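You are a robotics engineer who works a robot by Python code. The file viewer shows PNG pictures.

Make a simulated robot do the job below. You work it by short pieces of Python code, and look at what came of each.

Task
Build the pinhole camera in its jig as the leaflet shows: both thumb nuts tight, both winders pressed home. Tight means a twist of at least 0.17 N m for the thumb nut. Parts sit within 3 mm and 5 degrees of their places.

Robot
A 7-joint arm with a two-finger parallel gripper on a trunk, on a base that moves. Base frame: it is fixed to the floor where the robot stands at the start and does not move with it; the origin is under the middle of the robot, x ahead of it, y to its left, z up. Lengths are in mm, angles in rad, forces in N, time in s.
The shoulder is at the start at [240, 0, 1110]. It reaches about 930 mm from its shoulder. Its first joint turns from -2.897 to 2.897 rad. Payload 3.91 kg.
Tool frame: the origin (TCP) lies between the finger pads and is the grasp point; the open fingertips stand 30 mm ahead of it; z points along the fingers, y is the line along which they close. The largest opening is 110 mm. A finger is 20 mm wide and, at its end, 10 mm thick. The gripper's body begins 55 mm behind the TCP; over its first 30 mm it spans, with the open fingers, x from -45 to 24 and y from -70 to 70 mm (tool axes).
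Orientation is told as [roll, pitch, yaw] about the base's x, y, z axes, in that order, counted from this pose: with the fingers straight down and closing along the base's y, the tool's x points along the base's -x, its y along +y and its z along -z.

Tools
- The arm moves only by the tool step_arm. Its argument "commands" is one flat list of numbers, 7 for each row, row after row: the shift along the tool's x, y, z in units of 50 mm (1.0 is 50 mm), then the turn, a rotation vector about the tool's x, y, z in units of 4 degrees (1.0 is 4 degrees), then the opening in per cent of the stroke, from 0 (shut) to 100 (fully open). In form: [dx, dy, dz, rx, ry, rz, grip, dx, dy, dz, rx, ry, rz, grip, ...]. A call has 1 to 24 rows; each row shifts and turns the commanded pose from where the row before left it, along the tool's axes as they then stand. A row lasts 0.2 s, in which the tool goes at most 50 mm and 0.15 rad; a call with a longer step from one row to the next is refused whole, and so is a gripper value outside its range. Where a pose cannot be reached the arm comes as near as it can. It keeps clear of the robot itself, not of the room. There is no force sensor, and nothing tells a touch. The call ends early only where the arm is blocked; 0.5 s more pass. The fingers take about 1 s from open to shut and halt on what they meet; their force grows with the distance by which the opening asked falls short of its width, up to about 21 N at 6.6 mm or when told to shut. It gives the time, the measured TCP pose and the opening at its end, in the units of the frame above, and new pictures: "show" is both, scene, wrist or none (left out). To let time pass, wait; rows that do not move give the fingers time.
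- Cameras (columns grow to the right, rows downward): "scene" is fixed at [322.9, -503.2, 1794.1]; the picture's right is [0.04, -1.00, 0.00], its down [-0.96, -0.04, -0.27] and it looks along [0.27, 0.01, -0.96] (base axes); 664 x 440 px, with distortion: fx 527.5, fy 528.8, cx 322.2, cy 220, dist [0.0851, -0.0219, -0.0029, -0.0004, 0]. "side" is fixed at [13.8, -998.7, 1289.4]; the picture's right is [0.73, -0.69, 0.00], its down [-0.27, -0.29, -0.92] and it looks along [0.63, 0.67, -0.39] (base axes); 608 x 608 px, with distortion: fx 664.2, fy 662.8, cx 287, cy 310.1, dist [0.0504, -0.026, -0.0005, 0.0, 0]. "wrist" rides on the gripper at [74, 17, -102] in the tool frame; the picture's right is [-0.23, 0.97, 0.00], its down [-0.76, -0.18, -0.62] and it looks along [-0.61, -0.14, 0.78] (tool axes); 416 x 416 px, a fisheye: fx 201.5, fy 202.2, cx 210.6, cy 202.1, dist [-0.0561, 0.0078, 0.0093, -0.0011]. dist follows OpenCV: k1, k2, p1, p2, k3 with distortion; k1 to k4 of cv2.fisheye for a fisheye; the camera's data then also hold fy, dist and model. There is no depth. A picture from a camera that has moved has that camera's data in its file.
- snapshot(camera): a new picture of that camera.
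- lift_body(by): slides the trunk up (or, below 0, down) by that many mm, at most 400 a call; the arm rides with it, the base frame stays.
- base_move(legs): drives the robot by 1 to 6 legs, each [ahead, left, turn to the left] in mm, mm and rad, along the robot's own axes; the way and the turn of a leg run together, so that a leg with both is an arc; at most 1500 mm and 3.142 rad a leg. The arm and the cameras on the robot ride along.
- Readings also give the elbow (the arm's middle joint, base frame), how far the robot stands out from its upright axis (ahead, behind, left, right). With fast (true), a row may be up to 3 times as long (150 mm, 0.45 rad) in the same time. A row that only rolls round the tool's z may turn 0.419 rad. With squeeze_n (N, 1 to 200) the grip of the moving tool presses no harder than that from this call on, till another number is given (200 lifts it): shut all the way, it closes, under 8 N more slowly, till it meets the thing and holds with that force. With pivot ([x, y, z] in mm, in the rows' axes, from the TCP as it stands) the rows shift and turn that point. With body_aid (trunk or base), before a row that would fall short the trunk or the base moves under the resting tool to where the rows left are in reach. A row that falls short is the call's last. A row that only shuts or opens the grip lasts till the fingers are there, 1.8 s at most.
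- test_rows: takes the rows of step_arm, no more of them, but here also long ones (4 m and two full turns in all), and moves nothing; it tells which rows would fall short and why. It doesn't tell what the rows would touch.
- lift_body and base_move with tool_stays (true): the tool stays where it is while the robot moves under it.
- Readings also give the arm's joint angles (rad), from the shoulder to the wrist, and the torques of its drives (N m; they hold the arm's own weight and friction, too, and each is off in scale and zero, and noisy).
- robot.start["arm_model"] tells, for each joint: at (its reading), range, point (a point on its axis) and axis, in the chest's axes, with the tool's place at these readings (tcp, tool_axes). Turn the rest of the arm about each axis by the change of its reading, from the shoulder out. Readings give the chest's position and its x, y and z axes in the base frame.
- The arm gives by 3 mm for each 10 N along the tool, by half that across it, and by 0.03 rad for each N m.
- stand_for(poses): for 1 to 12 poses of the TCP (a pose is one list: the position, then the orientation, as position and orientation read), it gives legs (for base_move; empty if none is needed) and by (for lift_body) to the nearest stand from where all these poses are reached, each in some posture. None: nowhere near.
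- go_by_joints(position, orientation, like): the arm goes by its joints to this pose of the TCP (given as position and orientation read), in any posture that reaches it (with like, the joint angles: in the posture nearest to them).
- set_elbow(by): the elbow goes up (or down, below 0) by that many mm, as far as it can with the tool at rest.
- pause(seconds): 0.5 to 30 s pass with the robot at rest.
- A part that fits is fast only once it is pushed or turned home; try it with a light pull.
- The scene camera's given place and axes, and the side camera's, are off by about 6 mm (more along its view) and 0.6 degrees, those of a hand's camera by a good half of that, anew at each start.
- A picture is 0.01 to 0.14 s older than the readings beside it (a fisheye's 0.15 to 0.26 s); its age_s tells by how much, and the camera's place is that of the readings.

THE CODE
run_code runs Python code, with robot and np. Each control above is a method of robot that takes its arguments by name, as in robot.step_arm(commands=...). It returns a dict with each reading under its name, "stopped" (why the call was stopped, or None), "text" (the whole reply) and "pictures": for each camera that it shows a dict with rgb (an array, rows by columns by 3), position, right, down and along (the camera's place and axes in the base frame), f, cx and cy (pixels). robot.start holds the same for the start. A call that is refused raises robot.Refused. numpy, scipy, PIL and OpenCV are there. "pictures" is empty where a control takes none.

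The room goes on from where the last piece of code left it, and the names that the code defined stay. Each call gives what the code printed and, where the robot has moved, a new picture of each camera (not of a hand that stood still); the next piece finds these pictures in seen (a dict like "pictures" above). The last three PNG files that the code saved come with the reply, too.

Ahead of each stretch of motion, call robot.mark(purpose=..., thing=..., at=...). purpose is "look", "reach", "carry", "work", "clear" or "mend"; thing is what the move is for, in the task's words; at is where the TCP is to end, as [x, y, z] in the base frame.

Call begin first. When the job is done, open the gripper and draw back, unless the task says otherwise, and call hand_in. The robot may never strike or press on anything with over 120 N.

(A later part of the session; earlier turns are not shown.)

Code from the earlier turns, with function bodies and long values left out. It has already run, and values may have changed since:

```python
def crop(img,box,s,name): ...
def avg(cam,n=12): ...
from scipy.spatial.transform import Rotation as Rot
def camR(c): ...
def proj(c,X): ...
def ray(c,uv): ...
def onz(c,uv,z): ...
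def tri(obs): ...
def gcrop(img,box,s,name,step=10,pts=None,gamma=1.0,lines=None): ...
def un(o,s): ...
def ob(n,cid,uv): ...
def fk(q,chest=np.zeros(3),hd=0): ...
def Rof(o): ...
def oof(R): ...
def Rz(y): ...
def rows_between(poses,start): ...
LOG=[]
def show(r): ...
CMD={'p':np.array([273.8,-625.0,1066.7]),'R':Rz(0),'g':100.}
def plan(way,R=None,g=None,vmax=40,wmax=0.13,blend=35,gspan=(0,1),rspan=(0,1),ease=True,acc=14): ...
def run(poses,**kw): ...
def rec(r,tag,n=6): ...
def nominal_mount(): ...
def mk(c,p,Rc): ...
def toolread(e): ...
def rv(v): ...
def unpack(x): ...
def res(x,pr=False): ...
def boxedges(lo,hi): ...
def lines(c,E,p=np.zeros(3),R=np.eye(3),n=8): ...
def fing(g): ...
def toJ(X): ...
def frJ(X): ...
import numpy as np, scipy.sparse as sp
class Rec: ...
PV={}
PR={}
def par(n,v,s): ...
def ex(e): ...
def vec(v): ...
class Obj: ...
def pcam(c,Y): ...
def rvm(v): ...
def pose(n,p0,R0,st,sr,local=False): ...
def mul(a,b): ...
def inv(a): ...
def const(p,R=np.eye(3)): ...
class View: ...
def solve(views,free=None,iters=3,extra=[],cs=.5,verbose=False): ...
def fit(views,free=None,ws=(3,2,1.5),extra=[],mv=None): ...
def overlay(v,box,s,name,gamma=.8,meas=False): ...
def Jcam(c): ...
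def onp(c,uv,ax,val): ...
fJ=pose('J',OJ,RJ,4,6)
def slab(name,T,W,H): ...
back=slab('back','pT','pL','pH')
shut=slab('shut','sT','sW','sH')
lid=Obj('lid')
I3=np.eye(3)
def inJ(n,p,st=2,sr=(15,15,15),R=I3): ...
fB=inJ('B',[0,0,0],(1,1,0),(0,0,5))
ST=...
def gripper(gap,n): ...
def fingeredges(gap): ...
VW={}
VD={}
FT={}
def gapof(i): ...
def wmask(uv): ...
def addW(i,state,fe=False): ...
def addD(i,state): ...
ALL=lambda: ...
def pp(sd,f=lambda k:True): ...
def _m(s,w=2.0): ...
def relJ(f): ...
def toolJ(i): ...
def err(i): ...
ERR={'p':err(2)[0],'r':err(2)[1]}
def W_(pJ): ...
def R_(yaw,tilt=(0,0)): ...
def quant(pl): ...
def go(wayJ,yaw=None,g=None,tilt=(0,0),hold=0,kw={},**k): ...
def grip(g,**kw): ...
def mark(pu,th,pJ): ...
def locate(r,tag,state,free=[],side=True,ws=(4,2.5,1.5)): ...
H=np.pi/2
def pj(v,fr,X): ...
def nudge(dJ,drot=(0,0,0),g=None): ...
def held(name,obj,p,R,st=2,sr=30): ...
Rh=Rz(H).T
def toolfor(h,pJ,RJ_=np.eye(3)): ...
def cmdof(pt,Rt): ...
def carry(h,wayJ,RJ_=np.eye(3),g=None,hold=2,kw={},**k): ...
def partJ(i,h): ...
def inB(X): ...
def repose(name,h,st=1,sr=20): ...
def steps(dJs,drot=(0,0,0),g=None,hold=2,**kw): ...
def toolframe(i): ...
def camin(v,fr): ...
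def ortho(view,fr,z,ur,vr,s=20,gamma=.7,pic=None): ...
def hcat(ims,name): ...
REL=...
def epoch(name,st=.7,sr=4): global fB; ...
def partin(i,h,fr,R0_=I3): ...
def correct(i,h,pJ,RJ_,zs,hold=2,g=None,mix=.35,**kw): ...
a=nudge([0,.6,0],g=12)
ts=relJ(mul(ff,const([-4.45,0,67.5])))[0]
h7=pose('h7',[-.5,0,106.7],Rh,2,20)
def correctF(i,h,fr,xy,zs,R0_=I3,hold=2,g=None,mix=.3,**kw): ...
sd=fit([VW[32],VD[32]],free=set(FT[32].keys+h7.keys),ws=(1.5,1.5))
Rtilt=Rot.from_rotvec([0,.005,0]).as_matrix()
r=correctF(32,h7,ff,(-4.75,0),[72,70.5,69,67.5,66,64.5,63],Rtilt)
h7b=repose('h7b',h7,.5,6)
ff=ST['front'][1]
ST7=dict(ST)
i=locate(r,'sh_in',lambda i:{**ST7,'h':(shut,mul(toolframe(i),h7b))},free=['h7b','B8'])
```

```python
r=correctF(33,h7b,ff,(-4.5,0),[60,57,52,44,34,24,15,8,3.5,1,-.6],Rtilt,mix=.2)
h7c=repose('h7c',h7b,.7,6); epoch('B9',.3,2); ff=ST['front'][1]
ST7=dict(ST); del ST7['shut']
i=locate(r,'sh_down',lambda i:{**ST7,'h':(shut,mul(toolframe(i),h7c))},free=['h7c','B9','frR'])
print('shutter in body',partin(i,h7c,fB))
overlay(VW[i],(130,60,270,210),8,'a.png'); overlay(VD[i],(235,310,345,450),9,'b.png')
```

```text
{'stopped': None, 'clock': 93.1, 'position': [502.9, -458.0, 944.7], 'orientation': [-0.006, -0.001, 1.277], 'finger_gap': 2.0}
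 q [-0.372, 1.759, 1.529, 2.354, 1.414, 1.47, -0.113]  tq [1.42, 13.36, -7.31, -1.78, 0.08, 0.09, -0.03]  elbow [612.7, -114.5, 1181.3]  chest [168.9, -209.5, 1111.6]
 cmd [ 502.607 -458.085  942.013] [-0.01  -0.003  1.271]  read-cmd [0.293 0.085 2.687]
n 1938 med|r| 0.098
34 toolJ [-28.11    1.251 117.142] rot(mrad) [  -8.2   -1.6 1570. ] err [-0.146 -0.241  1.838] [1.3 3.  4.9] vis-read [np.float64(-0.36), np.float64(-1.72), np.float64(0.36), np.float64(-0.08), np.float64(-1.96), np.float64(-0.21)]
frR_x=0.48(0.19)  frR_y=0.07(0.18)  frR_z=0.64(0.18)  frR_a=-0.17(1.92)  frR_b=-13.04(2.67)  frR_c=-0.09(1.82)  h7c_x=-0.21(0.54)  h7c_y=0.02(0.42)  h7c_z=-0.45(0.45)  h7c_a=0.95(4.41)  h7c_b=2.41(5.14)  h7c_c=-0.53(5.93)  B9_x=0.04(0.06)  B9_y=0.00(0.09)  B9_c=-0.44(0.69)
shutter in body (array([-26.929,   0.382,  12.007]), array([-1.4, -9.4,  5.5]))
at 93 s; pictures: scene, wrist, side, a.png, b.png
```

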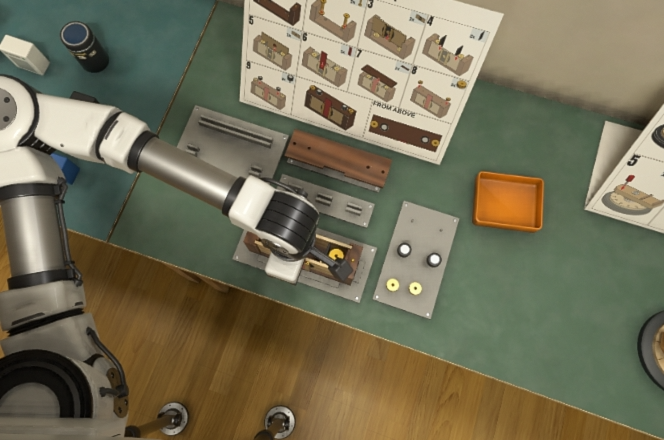

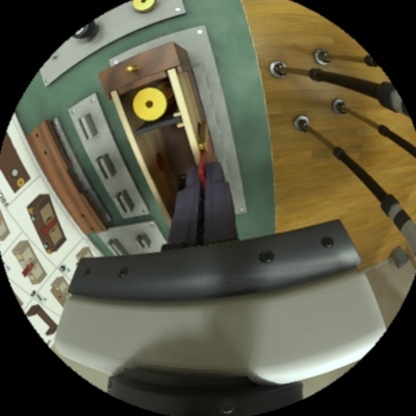

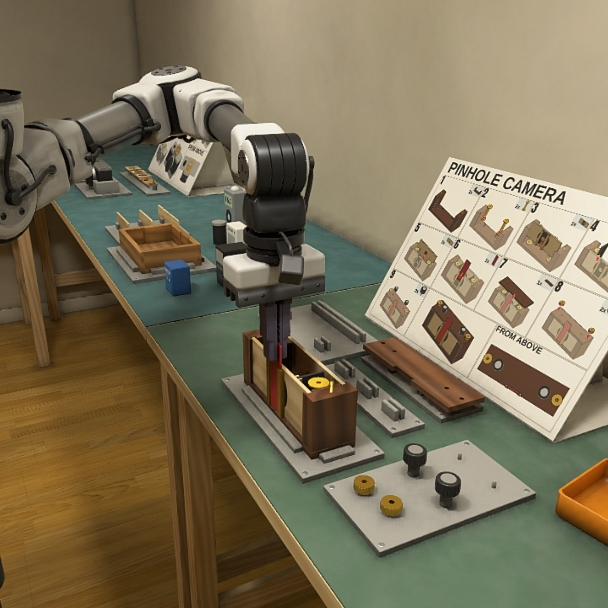

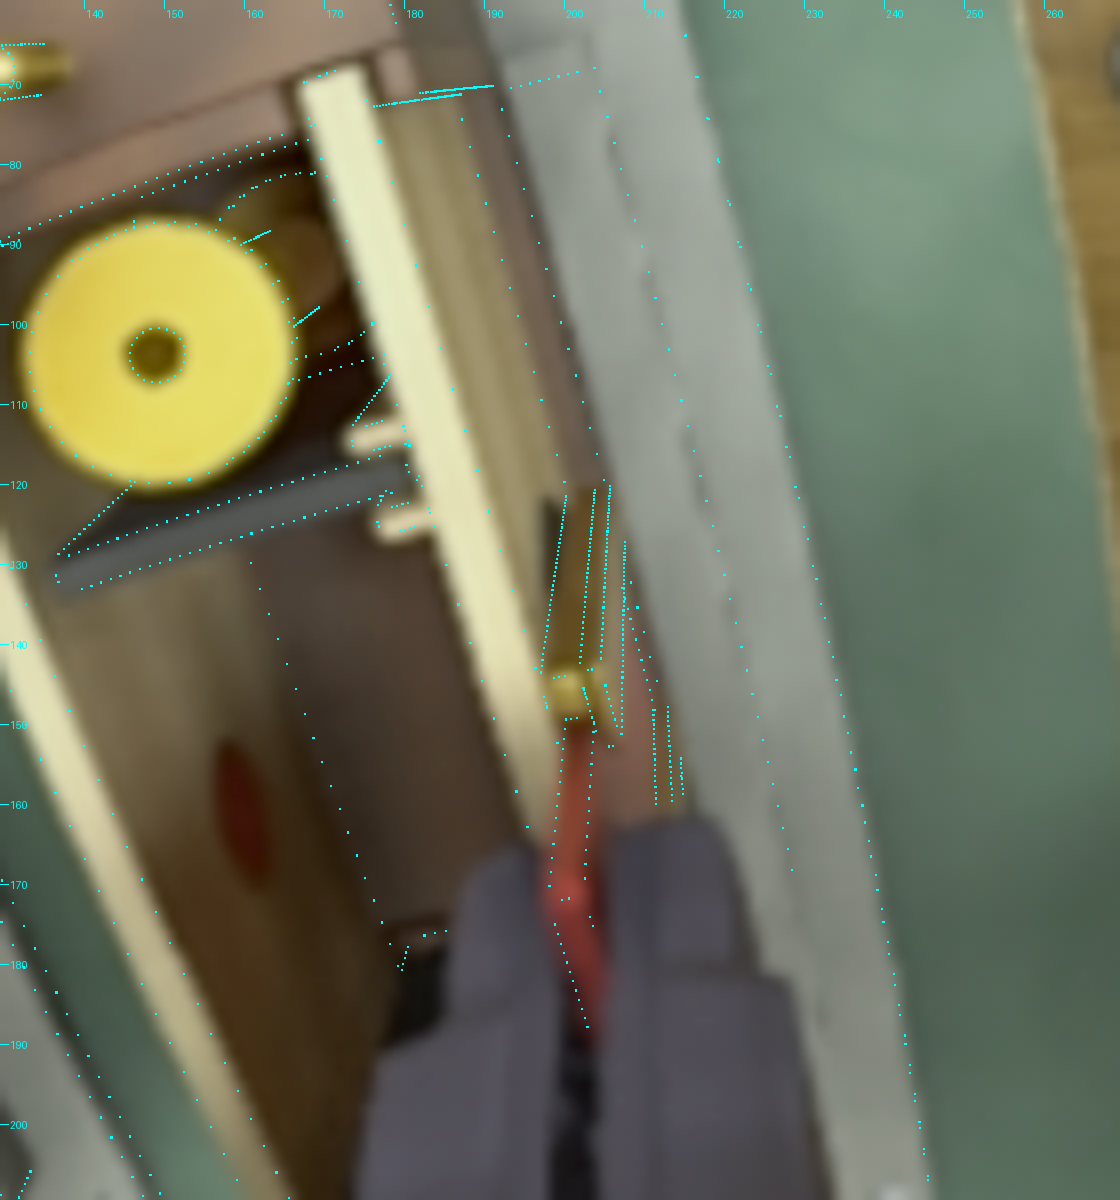

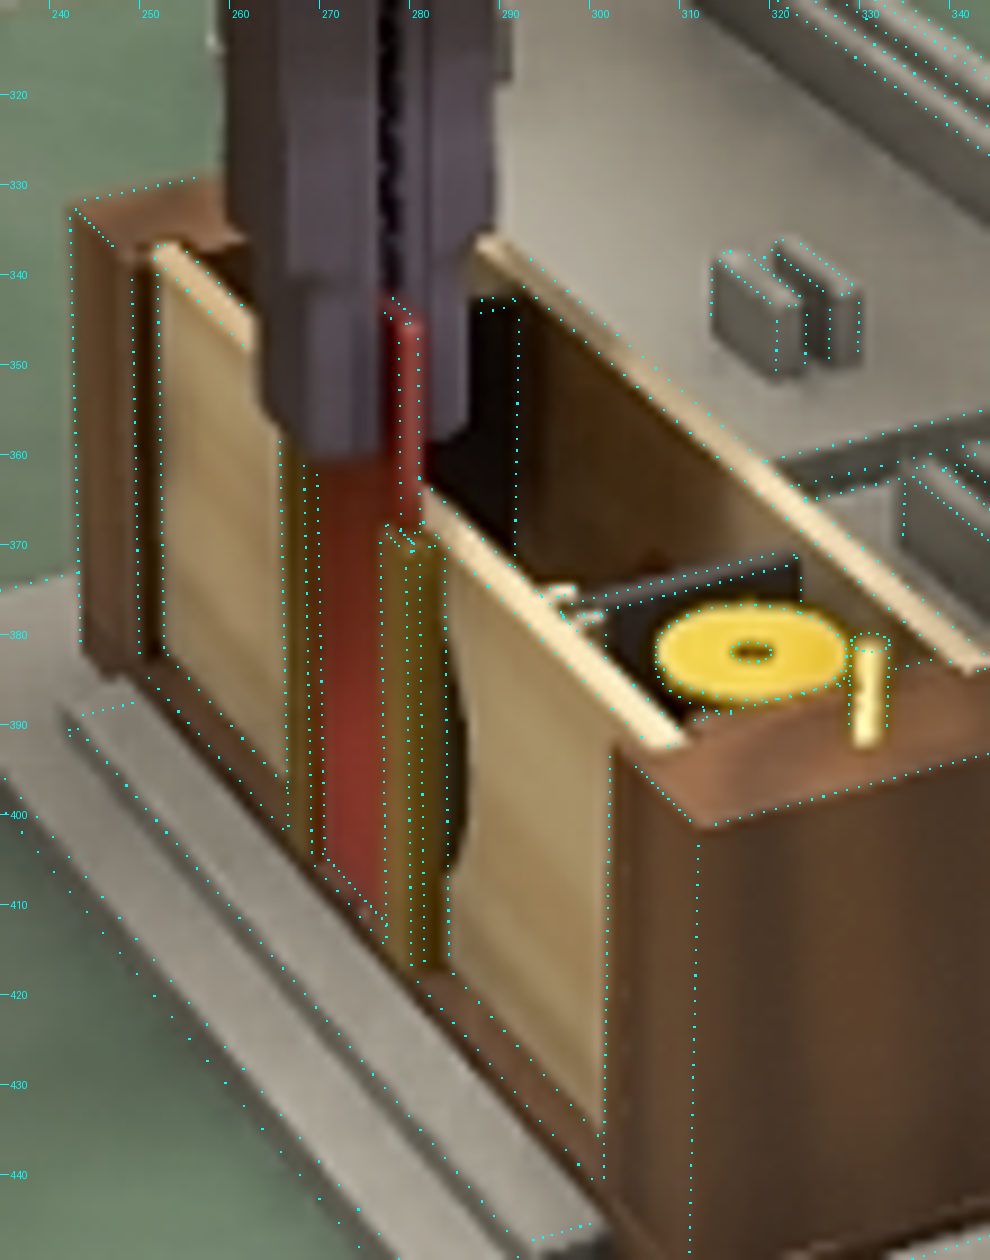

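```python
mark('clear','shutter',[-28,1,150])
r=grip(16)
pl_,Rl_=relJ(ST['lid'][1]); print(pl_,Rot.from_matrix(Rl_).as_rotvec())
mark('reach','lid',[pl_[0],-35,35])
ERR.update(p=np.array([0,-.6,.2]),r=np.array([-.002,.001,0]))
r=go([[-28,1,152],[120,-28,152],[pl_[0],-35,100],[pl_[0],-35,62]],H,g=70,gspan=(.2,.6),hold=2,blend=22,rspan=(.2,.8))
REL['shut']=(shut,pose('shR',[-26.5,0,10],I3,(.6,.8,2),(10,15,8)))
epoch('B10',.3,2)
i=locate(r,'lid_hover',ST,free=['B10','shR','lid'],ws=(3,2,1.5))
print(relJ(ST['lid'][1])[0])
overlay(VW[i],(100,30,380,250),5,'a.png'); overlay(VD[i],(225,260,505,460),5,'b.png')
```

```text
{'stopped': None, 'clock': 93.9, 'position': [502.0, -458.2, 942.1], 'orientation': [-0.006, -0.001, 1.275], 'finger_gap': 17.9}
 q [-0.372, 1.758, 1.534, 2.356, 1.419, 1.468, -0.115]  tq [1.11, 13.43, -8.56, -1.54, 0.01, 0.11, -0.01]  elbow [613.7, -116.4, 1177.5]  chest [169.1, -209.6, 1111.4]
 cmd [ 502.607 -458.085  942.013] [-0.01  -0.003  1.271]  read-cmd [-0.607 -0.115  0.087]
[195.375  -0.096  18.115] [-0.    -0.001 -0.   ]
{'stopped': None, 'clock': 96.4, 'position': [705.2, -558.0, 887.4], 'orientation': [-0.002, 0.001, 1.277], 'finger_gap': 76.6}
 q [-0.11, 1.627, 1.681, 1.574, 1.515, 1.463, 0.407]  tq [0.78, 20.39, -10.28, -1.29, 0.05, 0.05, -0.09]  elbow [631.0, -208.4, 1131.5]  chest [171.0, -209.8, 1112.5]
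 cmd [ 705.734 -557.178  888.068] [ 0.001 -0.004  1.276]  read-cmd [-0.534 -0.822 -0.668]
n 1552 med|r| 0.104
35 toolJ [196.747 -34.448  61.766] rot(mrad) [  -2.1    1.9 1570.6] err [ 1.473 -0.469 -0.035] [-4.5 -0.5 -0.2] vis-read [np.float64(-0.59), np.float64(-1.34), np.float64(0.14), np.float64(-1.61), np.float64(-0.21), np.float64(0.3)]
lid_x=-0.62(0.13)  lid_y=0.06(0.19)  lid_z=-0.06(0.13)  lid_a=-0.68(1.04)  lid_b=0.32(1.81)  lid_c=-3.32(1.33)  shR_x=-0.10(0.54)  shR_y=0.19(0.76)  shR_z=1.31(0.60)  shR_a=-2.15(9.54)  shR_b=-4.61(7.98)  shR_c=0.24(7.98)  B10_x=0.03(0.05)  B10_y=0.02(0.10)  B10_c=0.33(0.68)
[195.483   0.064  17.943]
at 96 s; pictures: scene, wrist, side, a.png, b.png
```

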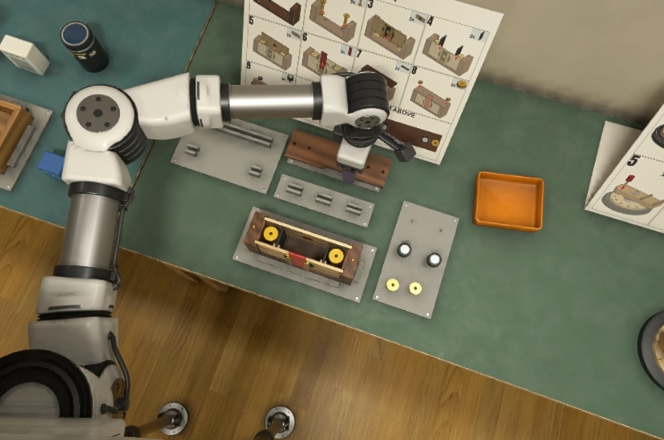

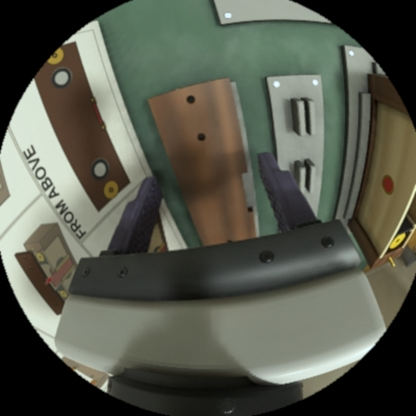

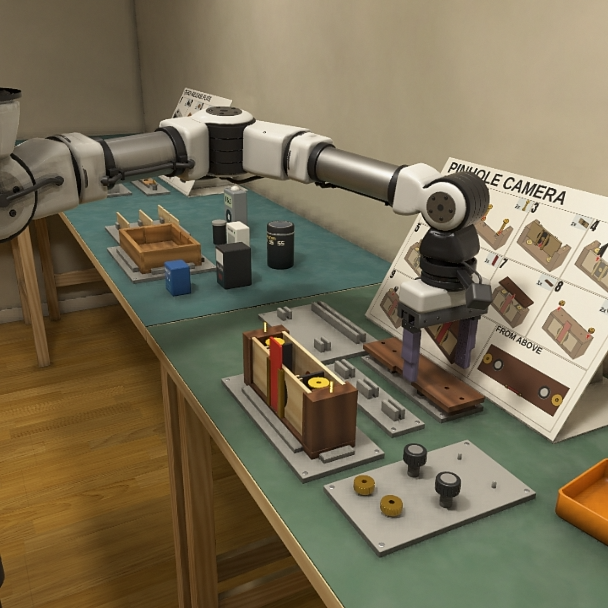

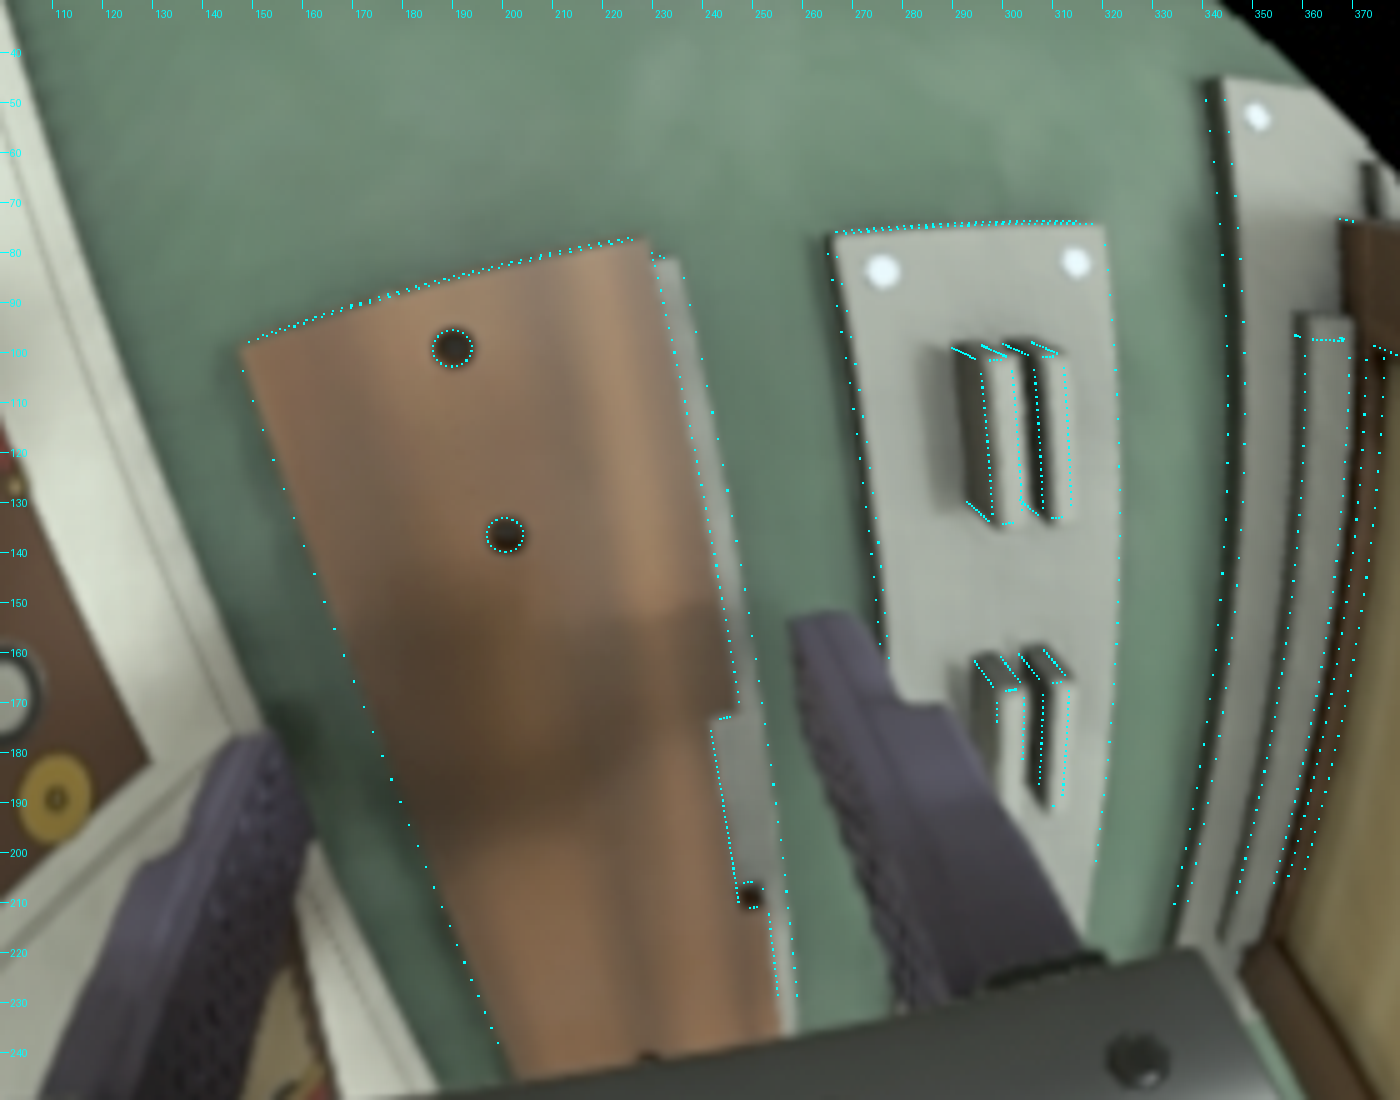

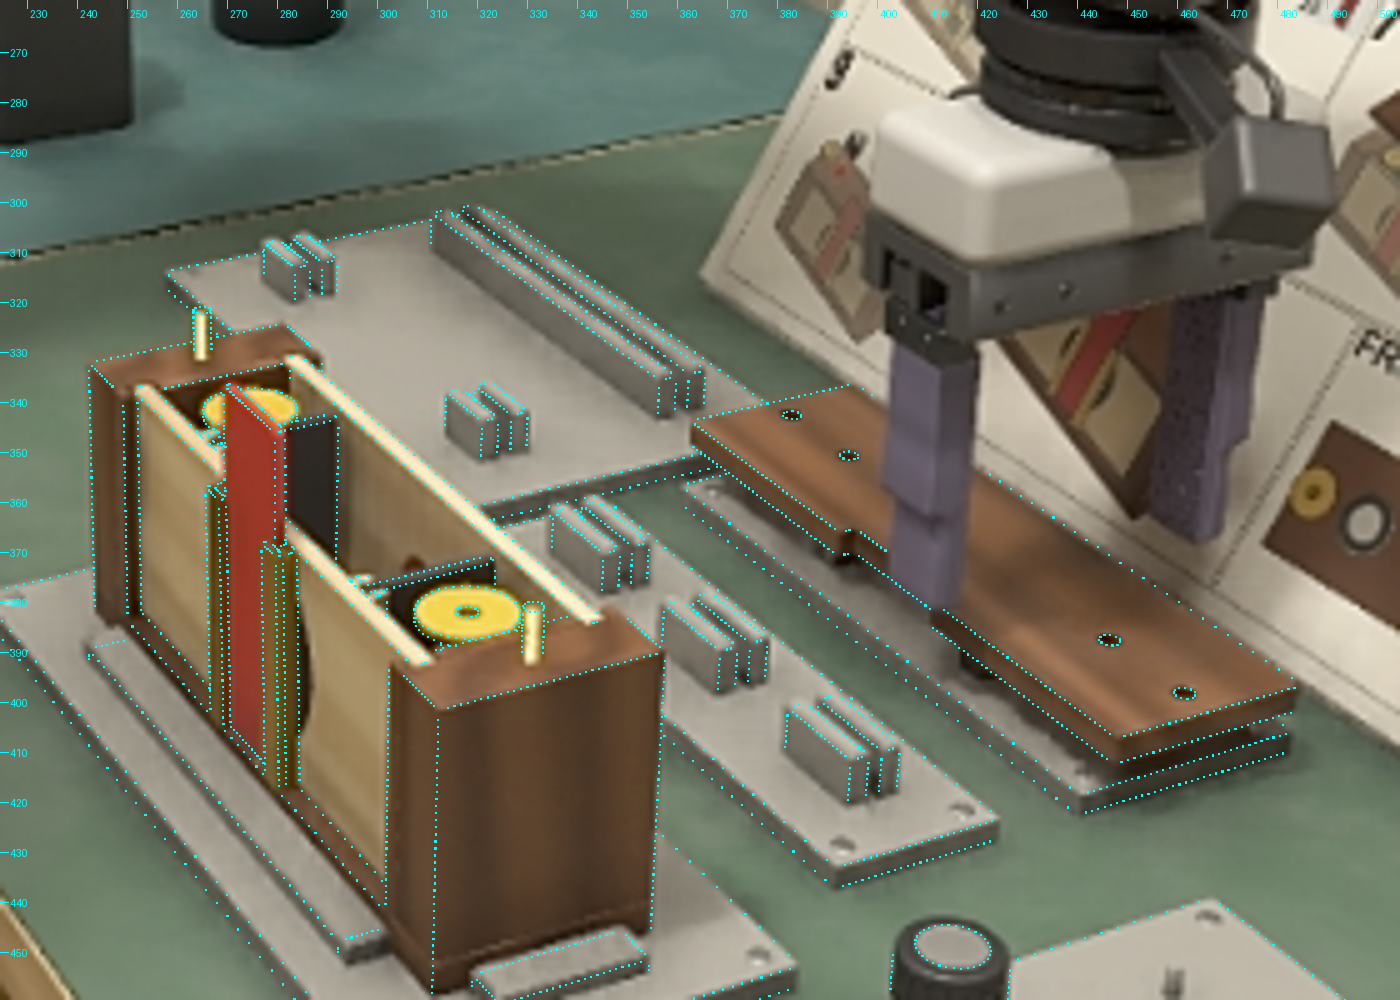

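```python
ERR.update(p=np.array([.9,-.5,.2]),r=np.array([-.003,0,0]))
r=go([[195.45,-35,36]],H-.002,vmax=12,acc=5,hold=2)
i=locate(r,'lid_at',ST,ws=(3,2,1.5))
pt,_=toolJ(i); du=195.45-pt[0]; print(du)
a=nudge([du*.8,0,0],g=58); r=run([a,(a[0],a[1],0)])
mark('carry','lid',[0,-35,104])
ERR.update(p=np.array([0,-.4,.5]),r=np.array([-.002,0,0]))
r=go([[195.45,-35,125],[4,-35,125]],H-.002,hold=2,blend=45)
ST8=dict(ST); del ST8['lid']
h8=pose('h8',*mul(inv(FT[i]),ST['lid'][1])(PV),1.5,15)
i=locate(r,'lid_over',lambda i:{**ST8,'h':(lid,mul(toolframe(i),h8))},free=['h8'],ws=(4,3,2,1.5))
print('lid in body',partin(i,h8,fB))
overlay(VW[i],(110,40,310,250),6,'a.png'); overlay(VD[i],(225,280,385,440),8,'b.png')
```

```text
{'stopped': None, 'clock': 97.7, 'position': [706.0, -557.0, 862.8], 'orientation': [-0.002, 0.001, 1.277], 'finger_gap': 76.6}
 q [-0.106, 1.597, 1.712, 1.571, 1.546, 1.429, 0.403]  tq [0.69, 20.23, -10.03, -0.72, 0.01, 0.08, -0.03]  elbow [633.3, -208.1, 1115.1]  chest [171.0, -209.8, 1112.5]
 cmd [ 704.877 -557.244  862.068] [ 0.003 -0.005  1.274]  read-cmd [1.123 0.244 0.732]
n 1486 med|r| 0.1
36 toolJ [195.079 -35.389  36.133] rot(mrad) [  -2.5    1.3 1571. ] err [ 0.432 -0.765  0.333] [-5.  -2.1  2.2] vis-read [np.float64(-0.36), np.float64(-1.73), np.float64(0.47), np.float64(-0.19), np.float64(-0.63), np.float64(0.04)]
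0.37061721563321726
{'stopped': None, 'clock': 99.6, 'position': [706.0, -557.0, 862.8], 'orientation': [-0.002, 0.001, 1.277], 'finger_gap': 58.1}
 q [-0.106, 1.597, 1.712, 1.571, 1.546, 1.429, 0.403]  tq [1.06, 19.84, -10.18, -0.91, 0.01, 0.07, 0.02]  elbow [633.3, -208.1, 1115.1]  chest [171.0, -209.8, 1112.5]
 cmd [ 705.161 -557.33   862.068] [ 0.003 -0.005  1.274]  read-cmd [0.839 0.33  0.732]
{'stopped': None, 'clock': 101.9, 'position': [520.9, -501.9, 950.8], 'orientation': [-0.002, 0.001, 1.277], 'finger_gap': 58.1}
 q [-0.258, 1.766, 1.527, 2.204, 1.388, 1.491, -0.08]  tq [1.21, 14.35, -9.01, -2.19, -0.01, 0.2, 0.04]  elbow [620.5, -153.3, 1181.1]  chest [169.8, -210.0, 1108.2]
 cmd [ 522.672 -501.954  951.091] [ 0.002 -0.004  1.274]  read-cmd [-1.772  0.054 -0.291]
n 1563 med|r| 0.099
37 toolJ [  3.307 -35.067 124.9  ] rot(mrad) [  -3.6    2.7 1571.6] err [-0.683 -0.263  0.401] [-5.6 -2.6  2.8] vis-read [np.float64(-0.35), np.float64(-0.48), np.float64(0.37), np.float64(-1.37), np.float64(-0.74), np.float64(0.96)]
h8_x=-0.13(0.12)  h8_y=0.33(0.07)  h8_z=-0.34(0.22)  h8_a=-9.87(3.89)  h8_b=-1.23(1.56)  h8_c=-4.60(1.19)
lid in body (array([  3.745,   0.212, 106.998]), array([-0.9,  9.2,  3.9]))
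at 102 s; pictures: scene, wrist, side, a.png, b.png
```

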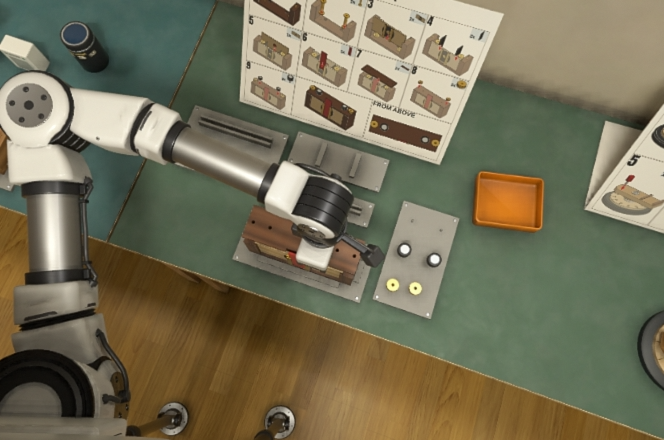

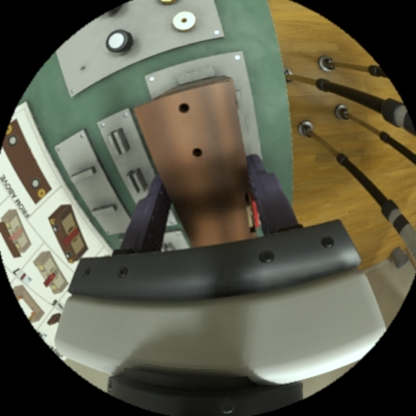

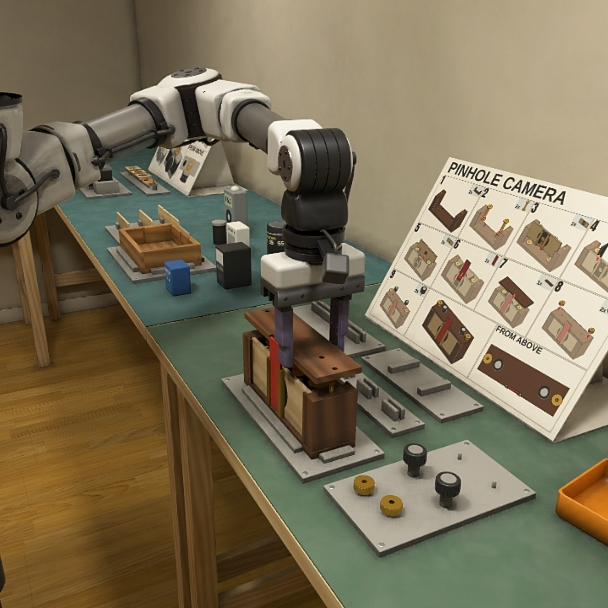

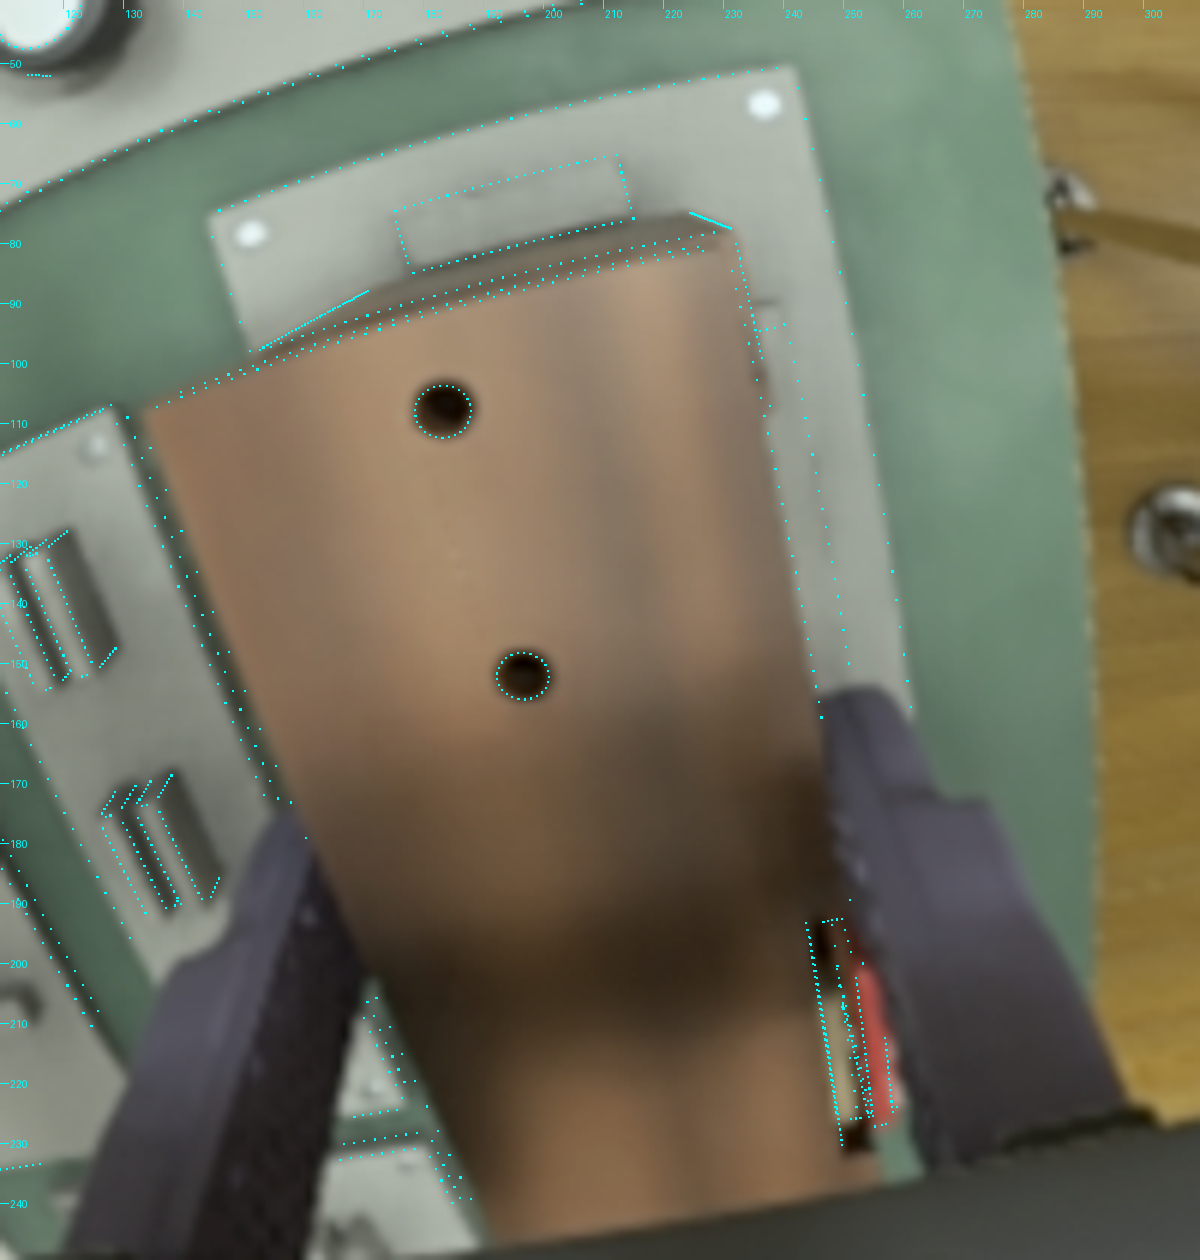

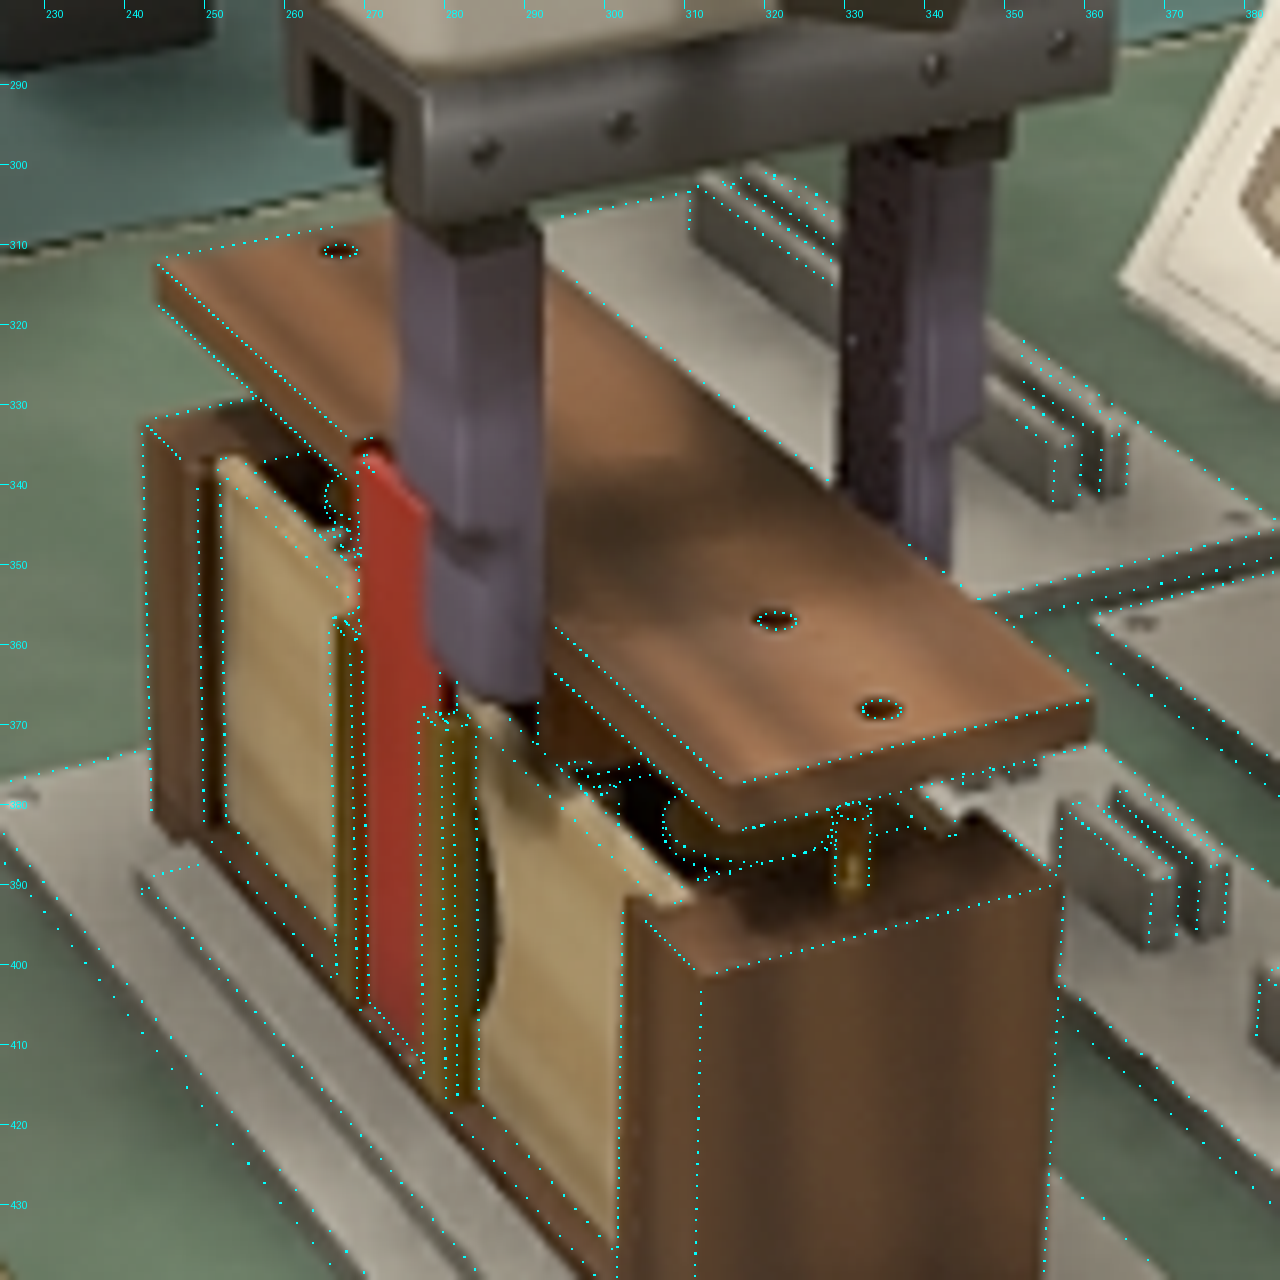

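```python
for k in(26,): VW.pop(k,None); VD.pop(k,None)
vs=[VW[k] for k in(31,35,36,37)]+[VD[k] for k in(31,35,36,37)]
fr_=set(sum([FT[k].keys for k in(31,35,36,37)],[]))|set(h8.keys)|{k for k in PV if k.startswith(('B10_','lid_'))}|{'lu','lv','lt','lh','ln','lm'}
sd=fit(vs,free=fr_,ws=(1.5,1.5)); pp(sd,lambda k:k[0]!='T'); print(partin(37,h8,fB))
r=correctF(37,h8,fB,(0,0),[105.5,104,102.6],mix=.3)
epoch('B11',.2,1.5); ST8=dict(ST); del ST8['lid']
h8b=repose('h8b',h8,.2,3)
i=locate(r,'lid_near',lambda i:{**ST8,'h':(lid,mul(toolframe(i),h8b))},free=['h8b','B11'],ws=(2.5,2,1.5))
print('lid in body',partin(i,h8b,fB))
overlay(VW[i],(130,60,250,170),10,'a.png'); overlay(VD[i],(225,290,375,420),9,'b.png',gamma=.6)
```

```text
n 6580 med|r| 0.095
n 6572 med|r| 0.093
lu=29.53(0.06)  lv=99.95(0.14)  lt=7.60(0.10)  lh=2.87(0.03)  ln=21.65(0.11)  lm=24.37(0.10)  lid_x=-1.03(0.10)  lid_y=-0.14(0.12)  lid_z=0.11(0.09)  lid_a=-1.39(0.84)  lid_b=-1.41(1.66)  lid_c=-2.49(0.92)  B10_x=0.04(0.03)  B10_y=0.04(0.06)  B10_c=0.04(0.43)  h8_x=0.06(0.11)  h8_y=0.53(0.09)  h8_z=-0.69(0.20)  h8_a=0.10(3.85)  h8_b=-0.72(1.54)  h8_c=-4.11(1.25)
(array([  3.433,  -0.007, 107.183]), array([-1.5, -1.6,  3.8]))
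{'stopped': None, 'clock': 103.0, 'position': [518.6, -501.6, 947.3], 'orientation': [-0.002, 0.001, 1.277], 'finger_gap': 58.1}
 q [-0.257, 1.761, 1.538, 2.213, 1.4, 1.484, -0.087]  tq [1.11, 14.68, -9.13, -2.0, 0.05, 0.16, 0.0]  elbow [623.2, -153.9, 1177.8]  chest [169.7, -210.0, 1108.2]
 cmd [ 519.039 -500.833  946.444] [ 0.002 -0.004  1.271]  read-cmd [-0.439 -0.767  0.856]
n 1539 med|r| 0.088
38 toolJ [  0.414 -35.052 119.807] rot(mrad) [  -1.4    1.  1570.9] err [ 0.181 -0.518 -0.04 ] [-4.1 -0.9  5. ] vis-read [np.float64(0.57), np.float64(-0.9), np.float64(1.39), np.float64(0.89), np.float64(0.82), np.float64(0.42)]
B11_x=0.04(0.06)  B11_y=0.02(0.10)  B11_c=-0.67(0.75)  h8b_x=0.09(0.08)  h8b_y=-0.06(0.09)  h8b_z=-0.05(0.14)  h8b_a=-0.17(2.37)  h8b_b=1.64(1.36)  h8b_c=0.42(1.20)
lid in body (array([  0.65 ,  -0.07 , 102.363]), array([-1.4,  1.5,  3.1]))
at 103 s; pictures: scene, wrist, side, a.png, b.png
```

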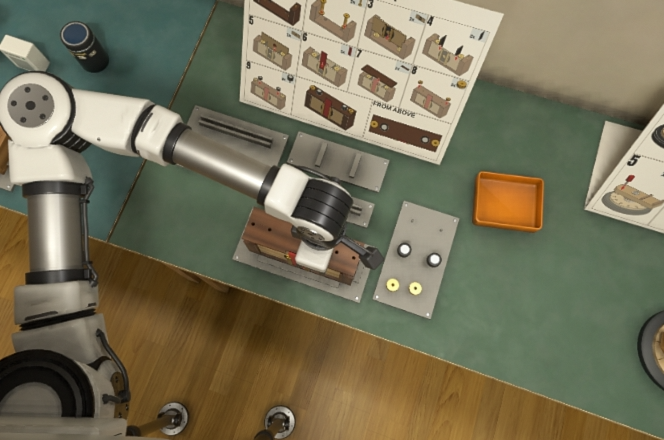

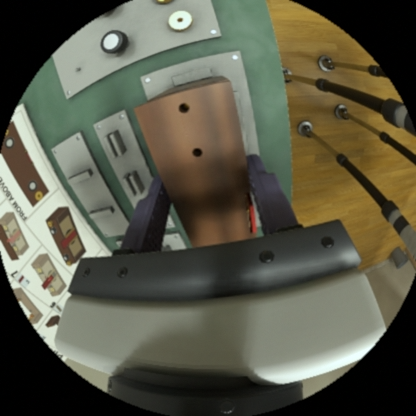

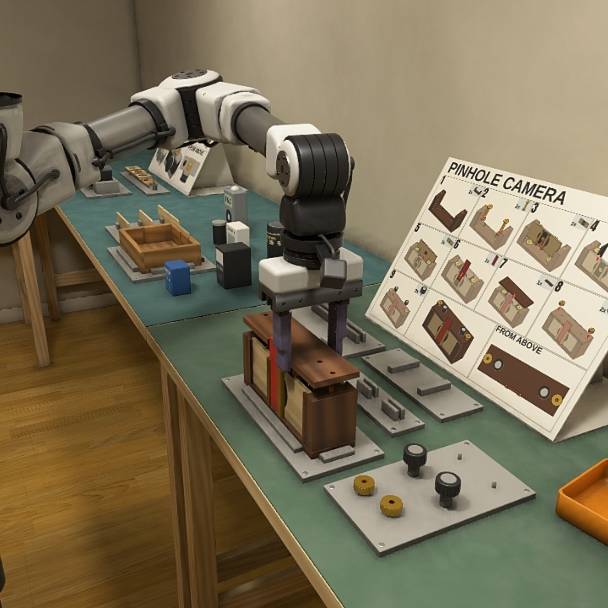

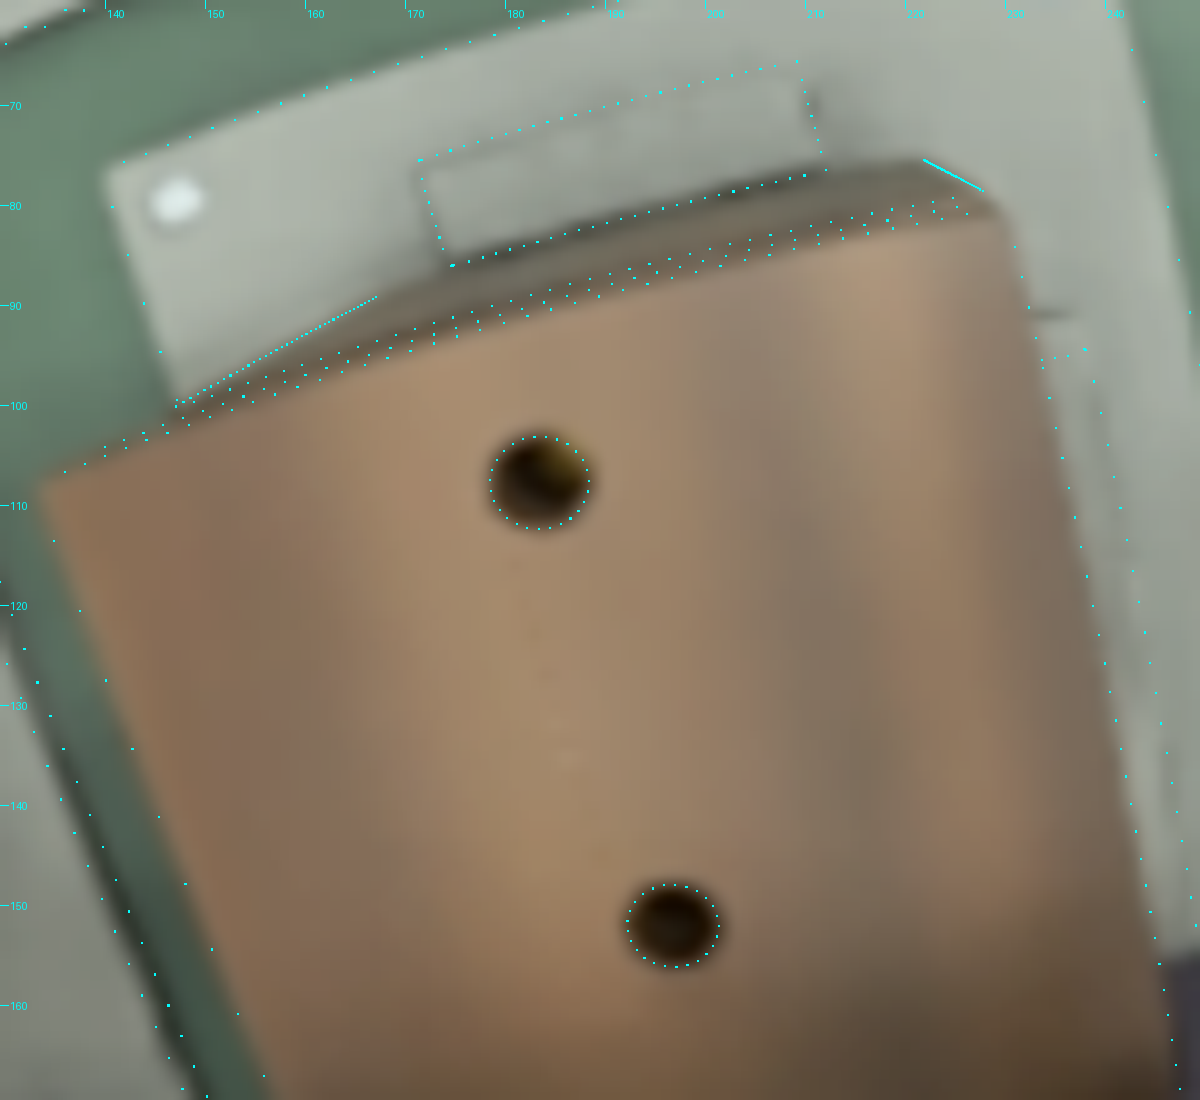

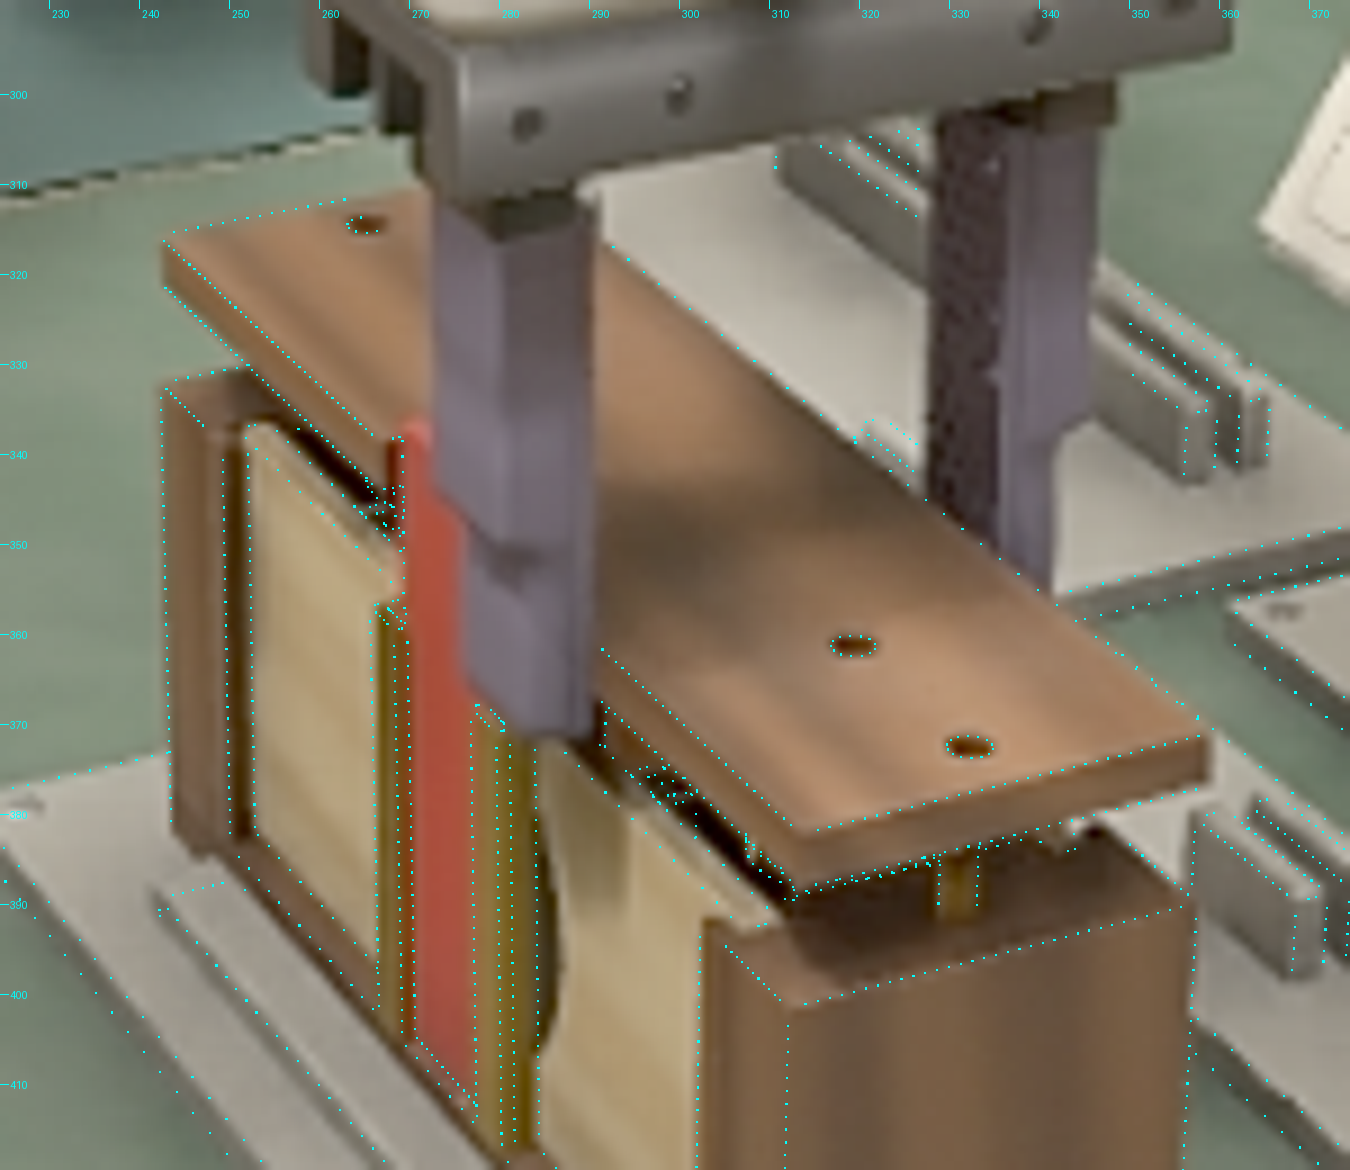

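```python
r=correctF(38,h8b,fB,(0,0),[101.5,100.5,99.5,98.3,97,95.8],mix=.0)
epoch('B12',.3,2); ST8=dict(ST); del ST8['lid']
h8c=repose('h8c',h8b,.3,10)
i=locate(r,'lid_on',lambda i:{**ST8,'h':(lid,mul(toolframe(i),h8c))},free=['h8c','B12'],ws=(3,2,1.5))
print('lid in body',partin(i,h8c,fB))
overlay(VW[i],(130,60,250,170),10,'a.png'); overlay(VD[i],(225,290,375,420),9,'b.png',gamma=.6)
```

```text
{'stopped': None, 'clock': 104.7, 'position': [518.4, -501.3, 940.5], 'orientation': [0.0, 0.0, 1.268], 'finger_gap': 58.1}
 q [-0.255, 1.754, 1.55, 2.218, 1.412, 1.477, -0.084]  tq [1.23, 15.02, -9.01, -1.71, -0.07, 0.14, 0.01]  elbow [618.5, -153.4, 1175.0]  chest [169.8, -210.0, 1108.2]
 cmd [ 518.292 -500.544  939.835] [ 0.001 -0.006  1.268]  read-cmd [ 0.108 -0.756  0.665]
n 1504 med|r| 0.089
39 toolJ [ -0.774 -35.423 114.111] rot(mrad) [  -0.7    1.  1562.6] err [-0.323 -0.805  0.875] [-4.7  1.6 -0.1] vis-read [np.float64(-0.28), np.float64(-0.02), np.float64(-0.72), np.float64(0.57), np.float64(0.77), np.float64(0.8)]
B12_x=0.04(0.07)  B12_y=0.02(0.11)  B12_c=-0.22(0.82)  h8c_x=0.02(0.10)  h8c_y=-0.03(0.09)  h8c_z=0.10(0.17)  h8c_a=-1.17(3.50)  h8c_b=0.51(1.59)  h8c_c=0.29(1.30)
lid in body (array([-0.266, -0.493, 96.567]), array([-1.8,  3.4, -5.2]))
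at 105 s; pictures: scene, wrist, side, a.png, b.png
```

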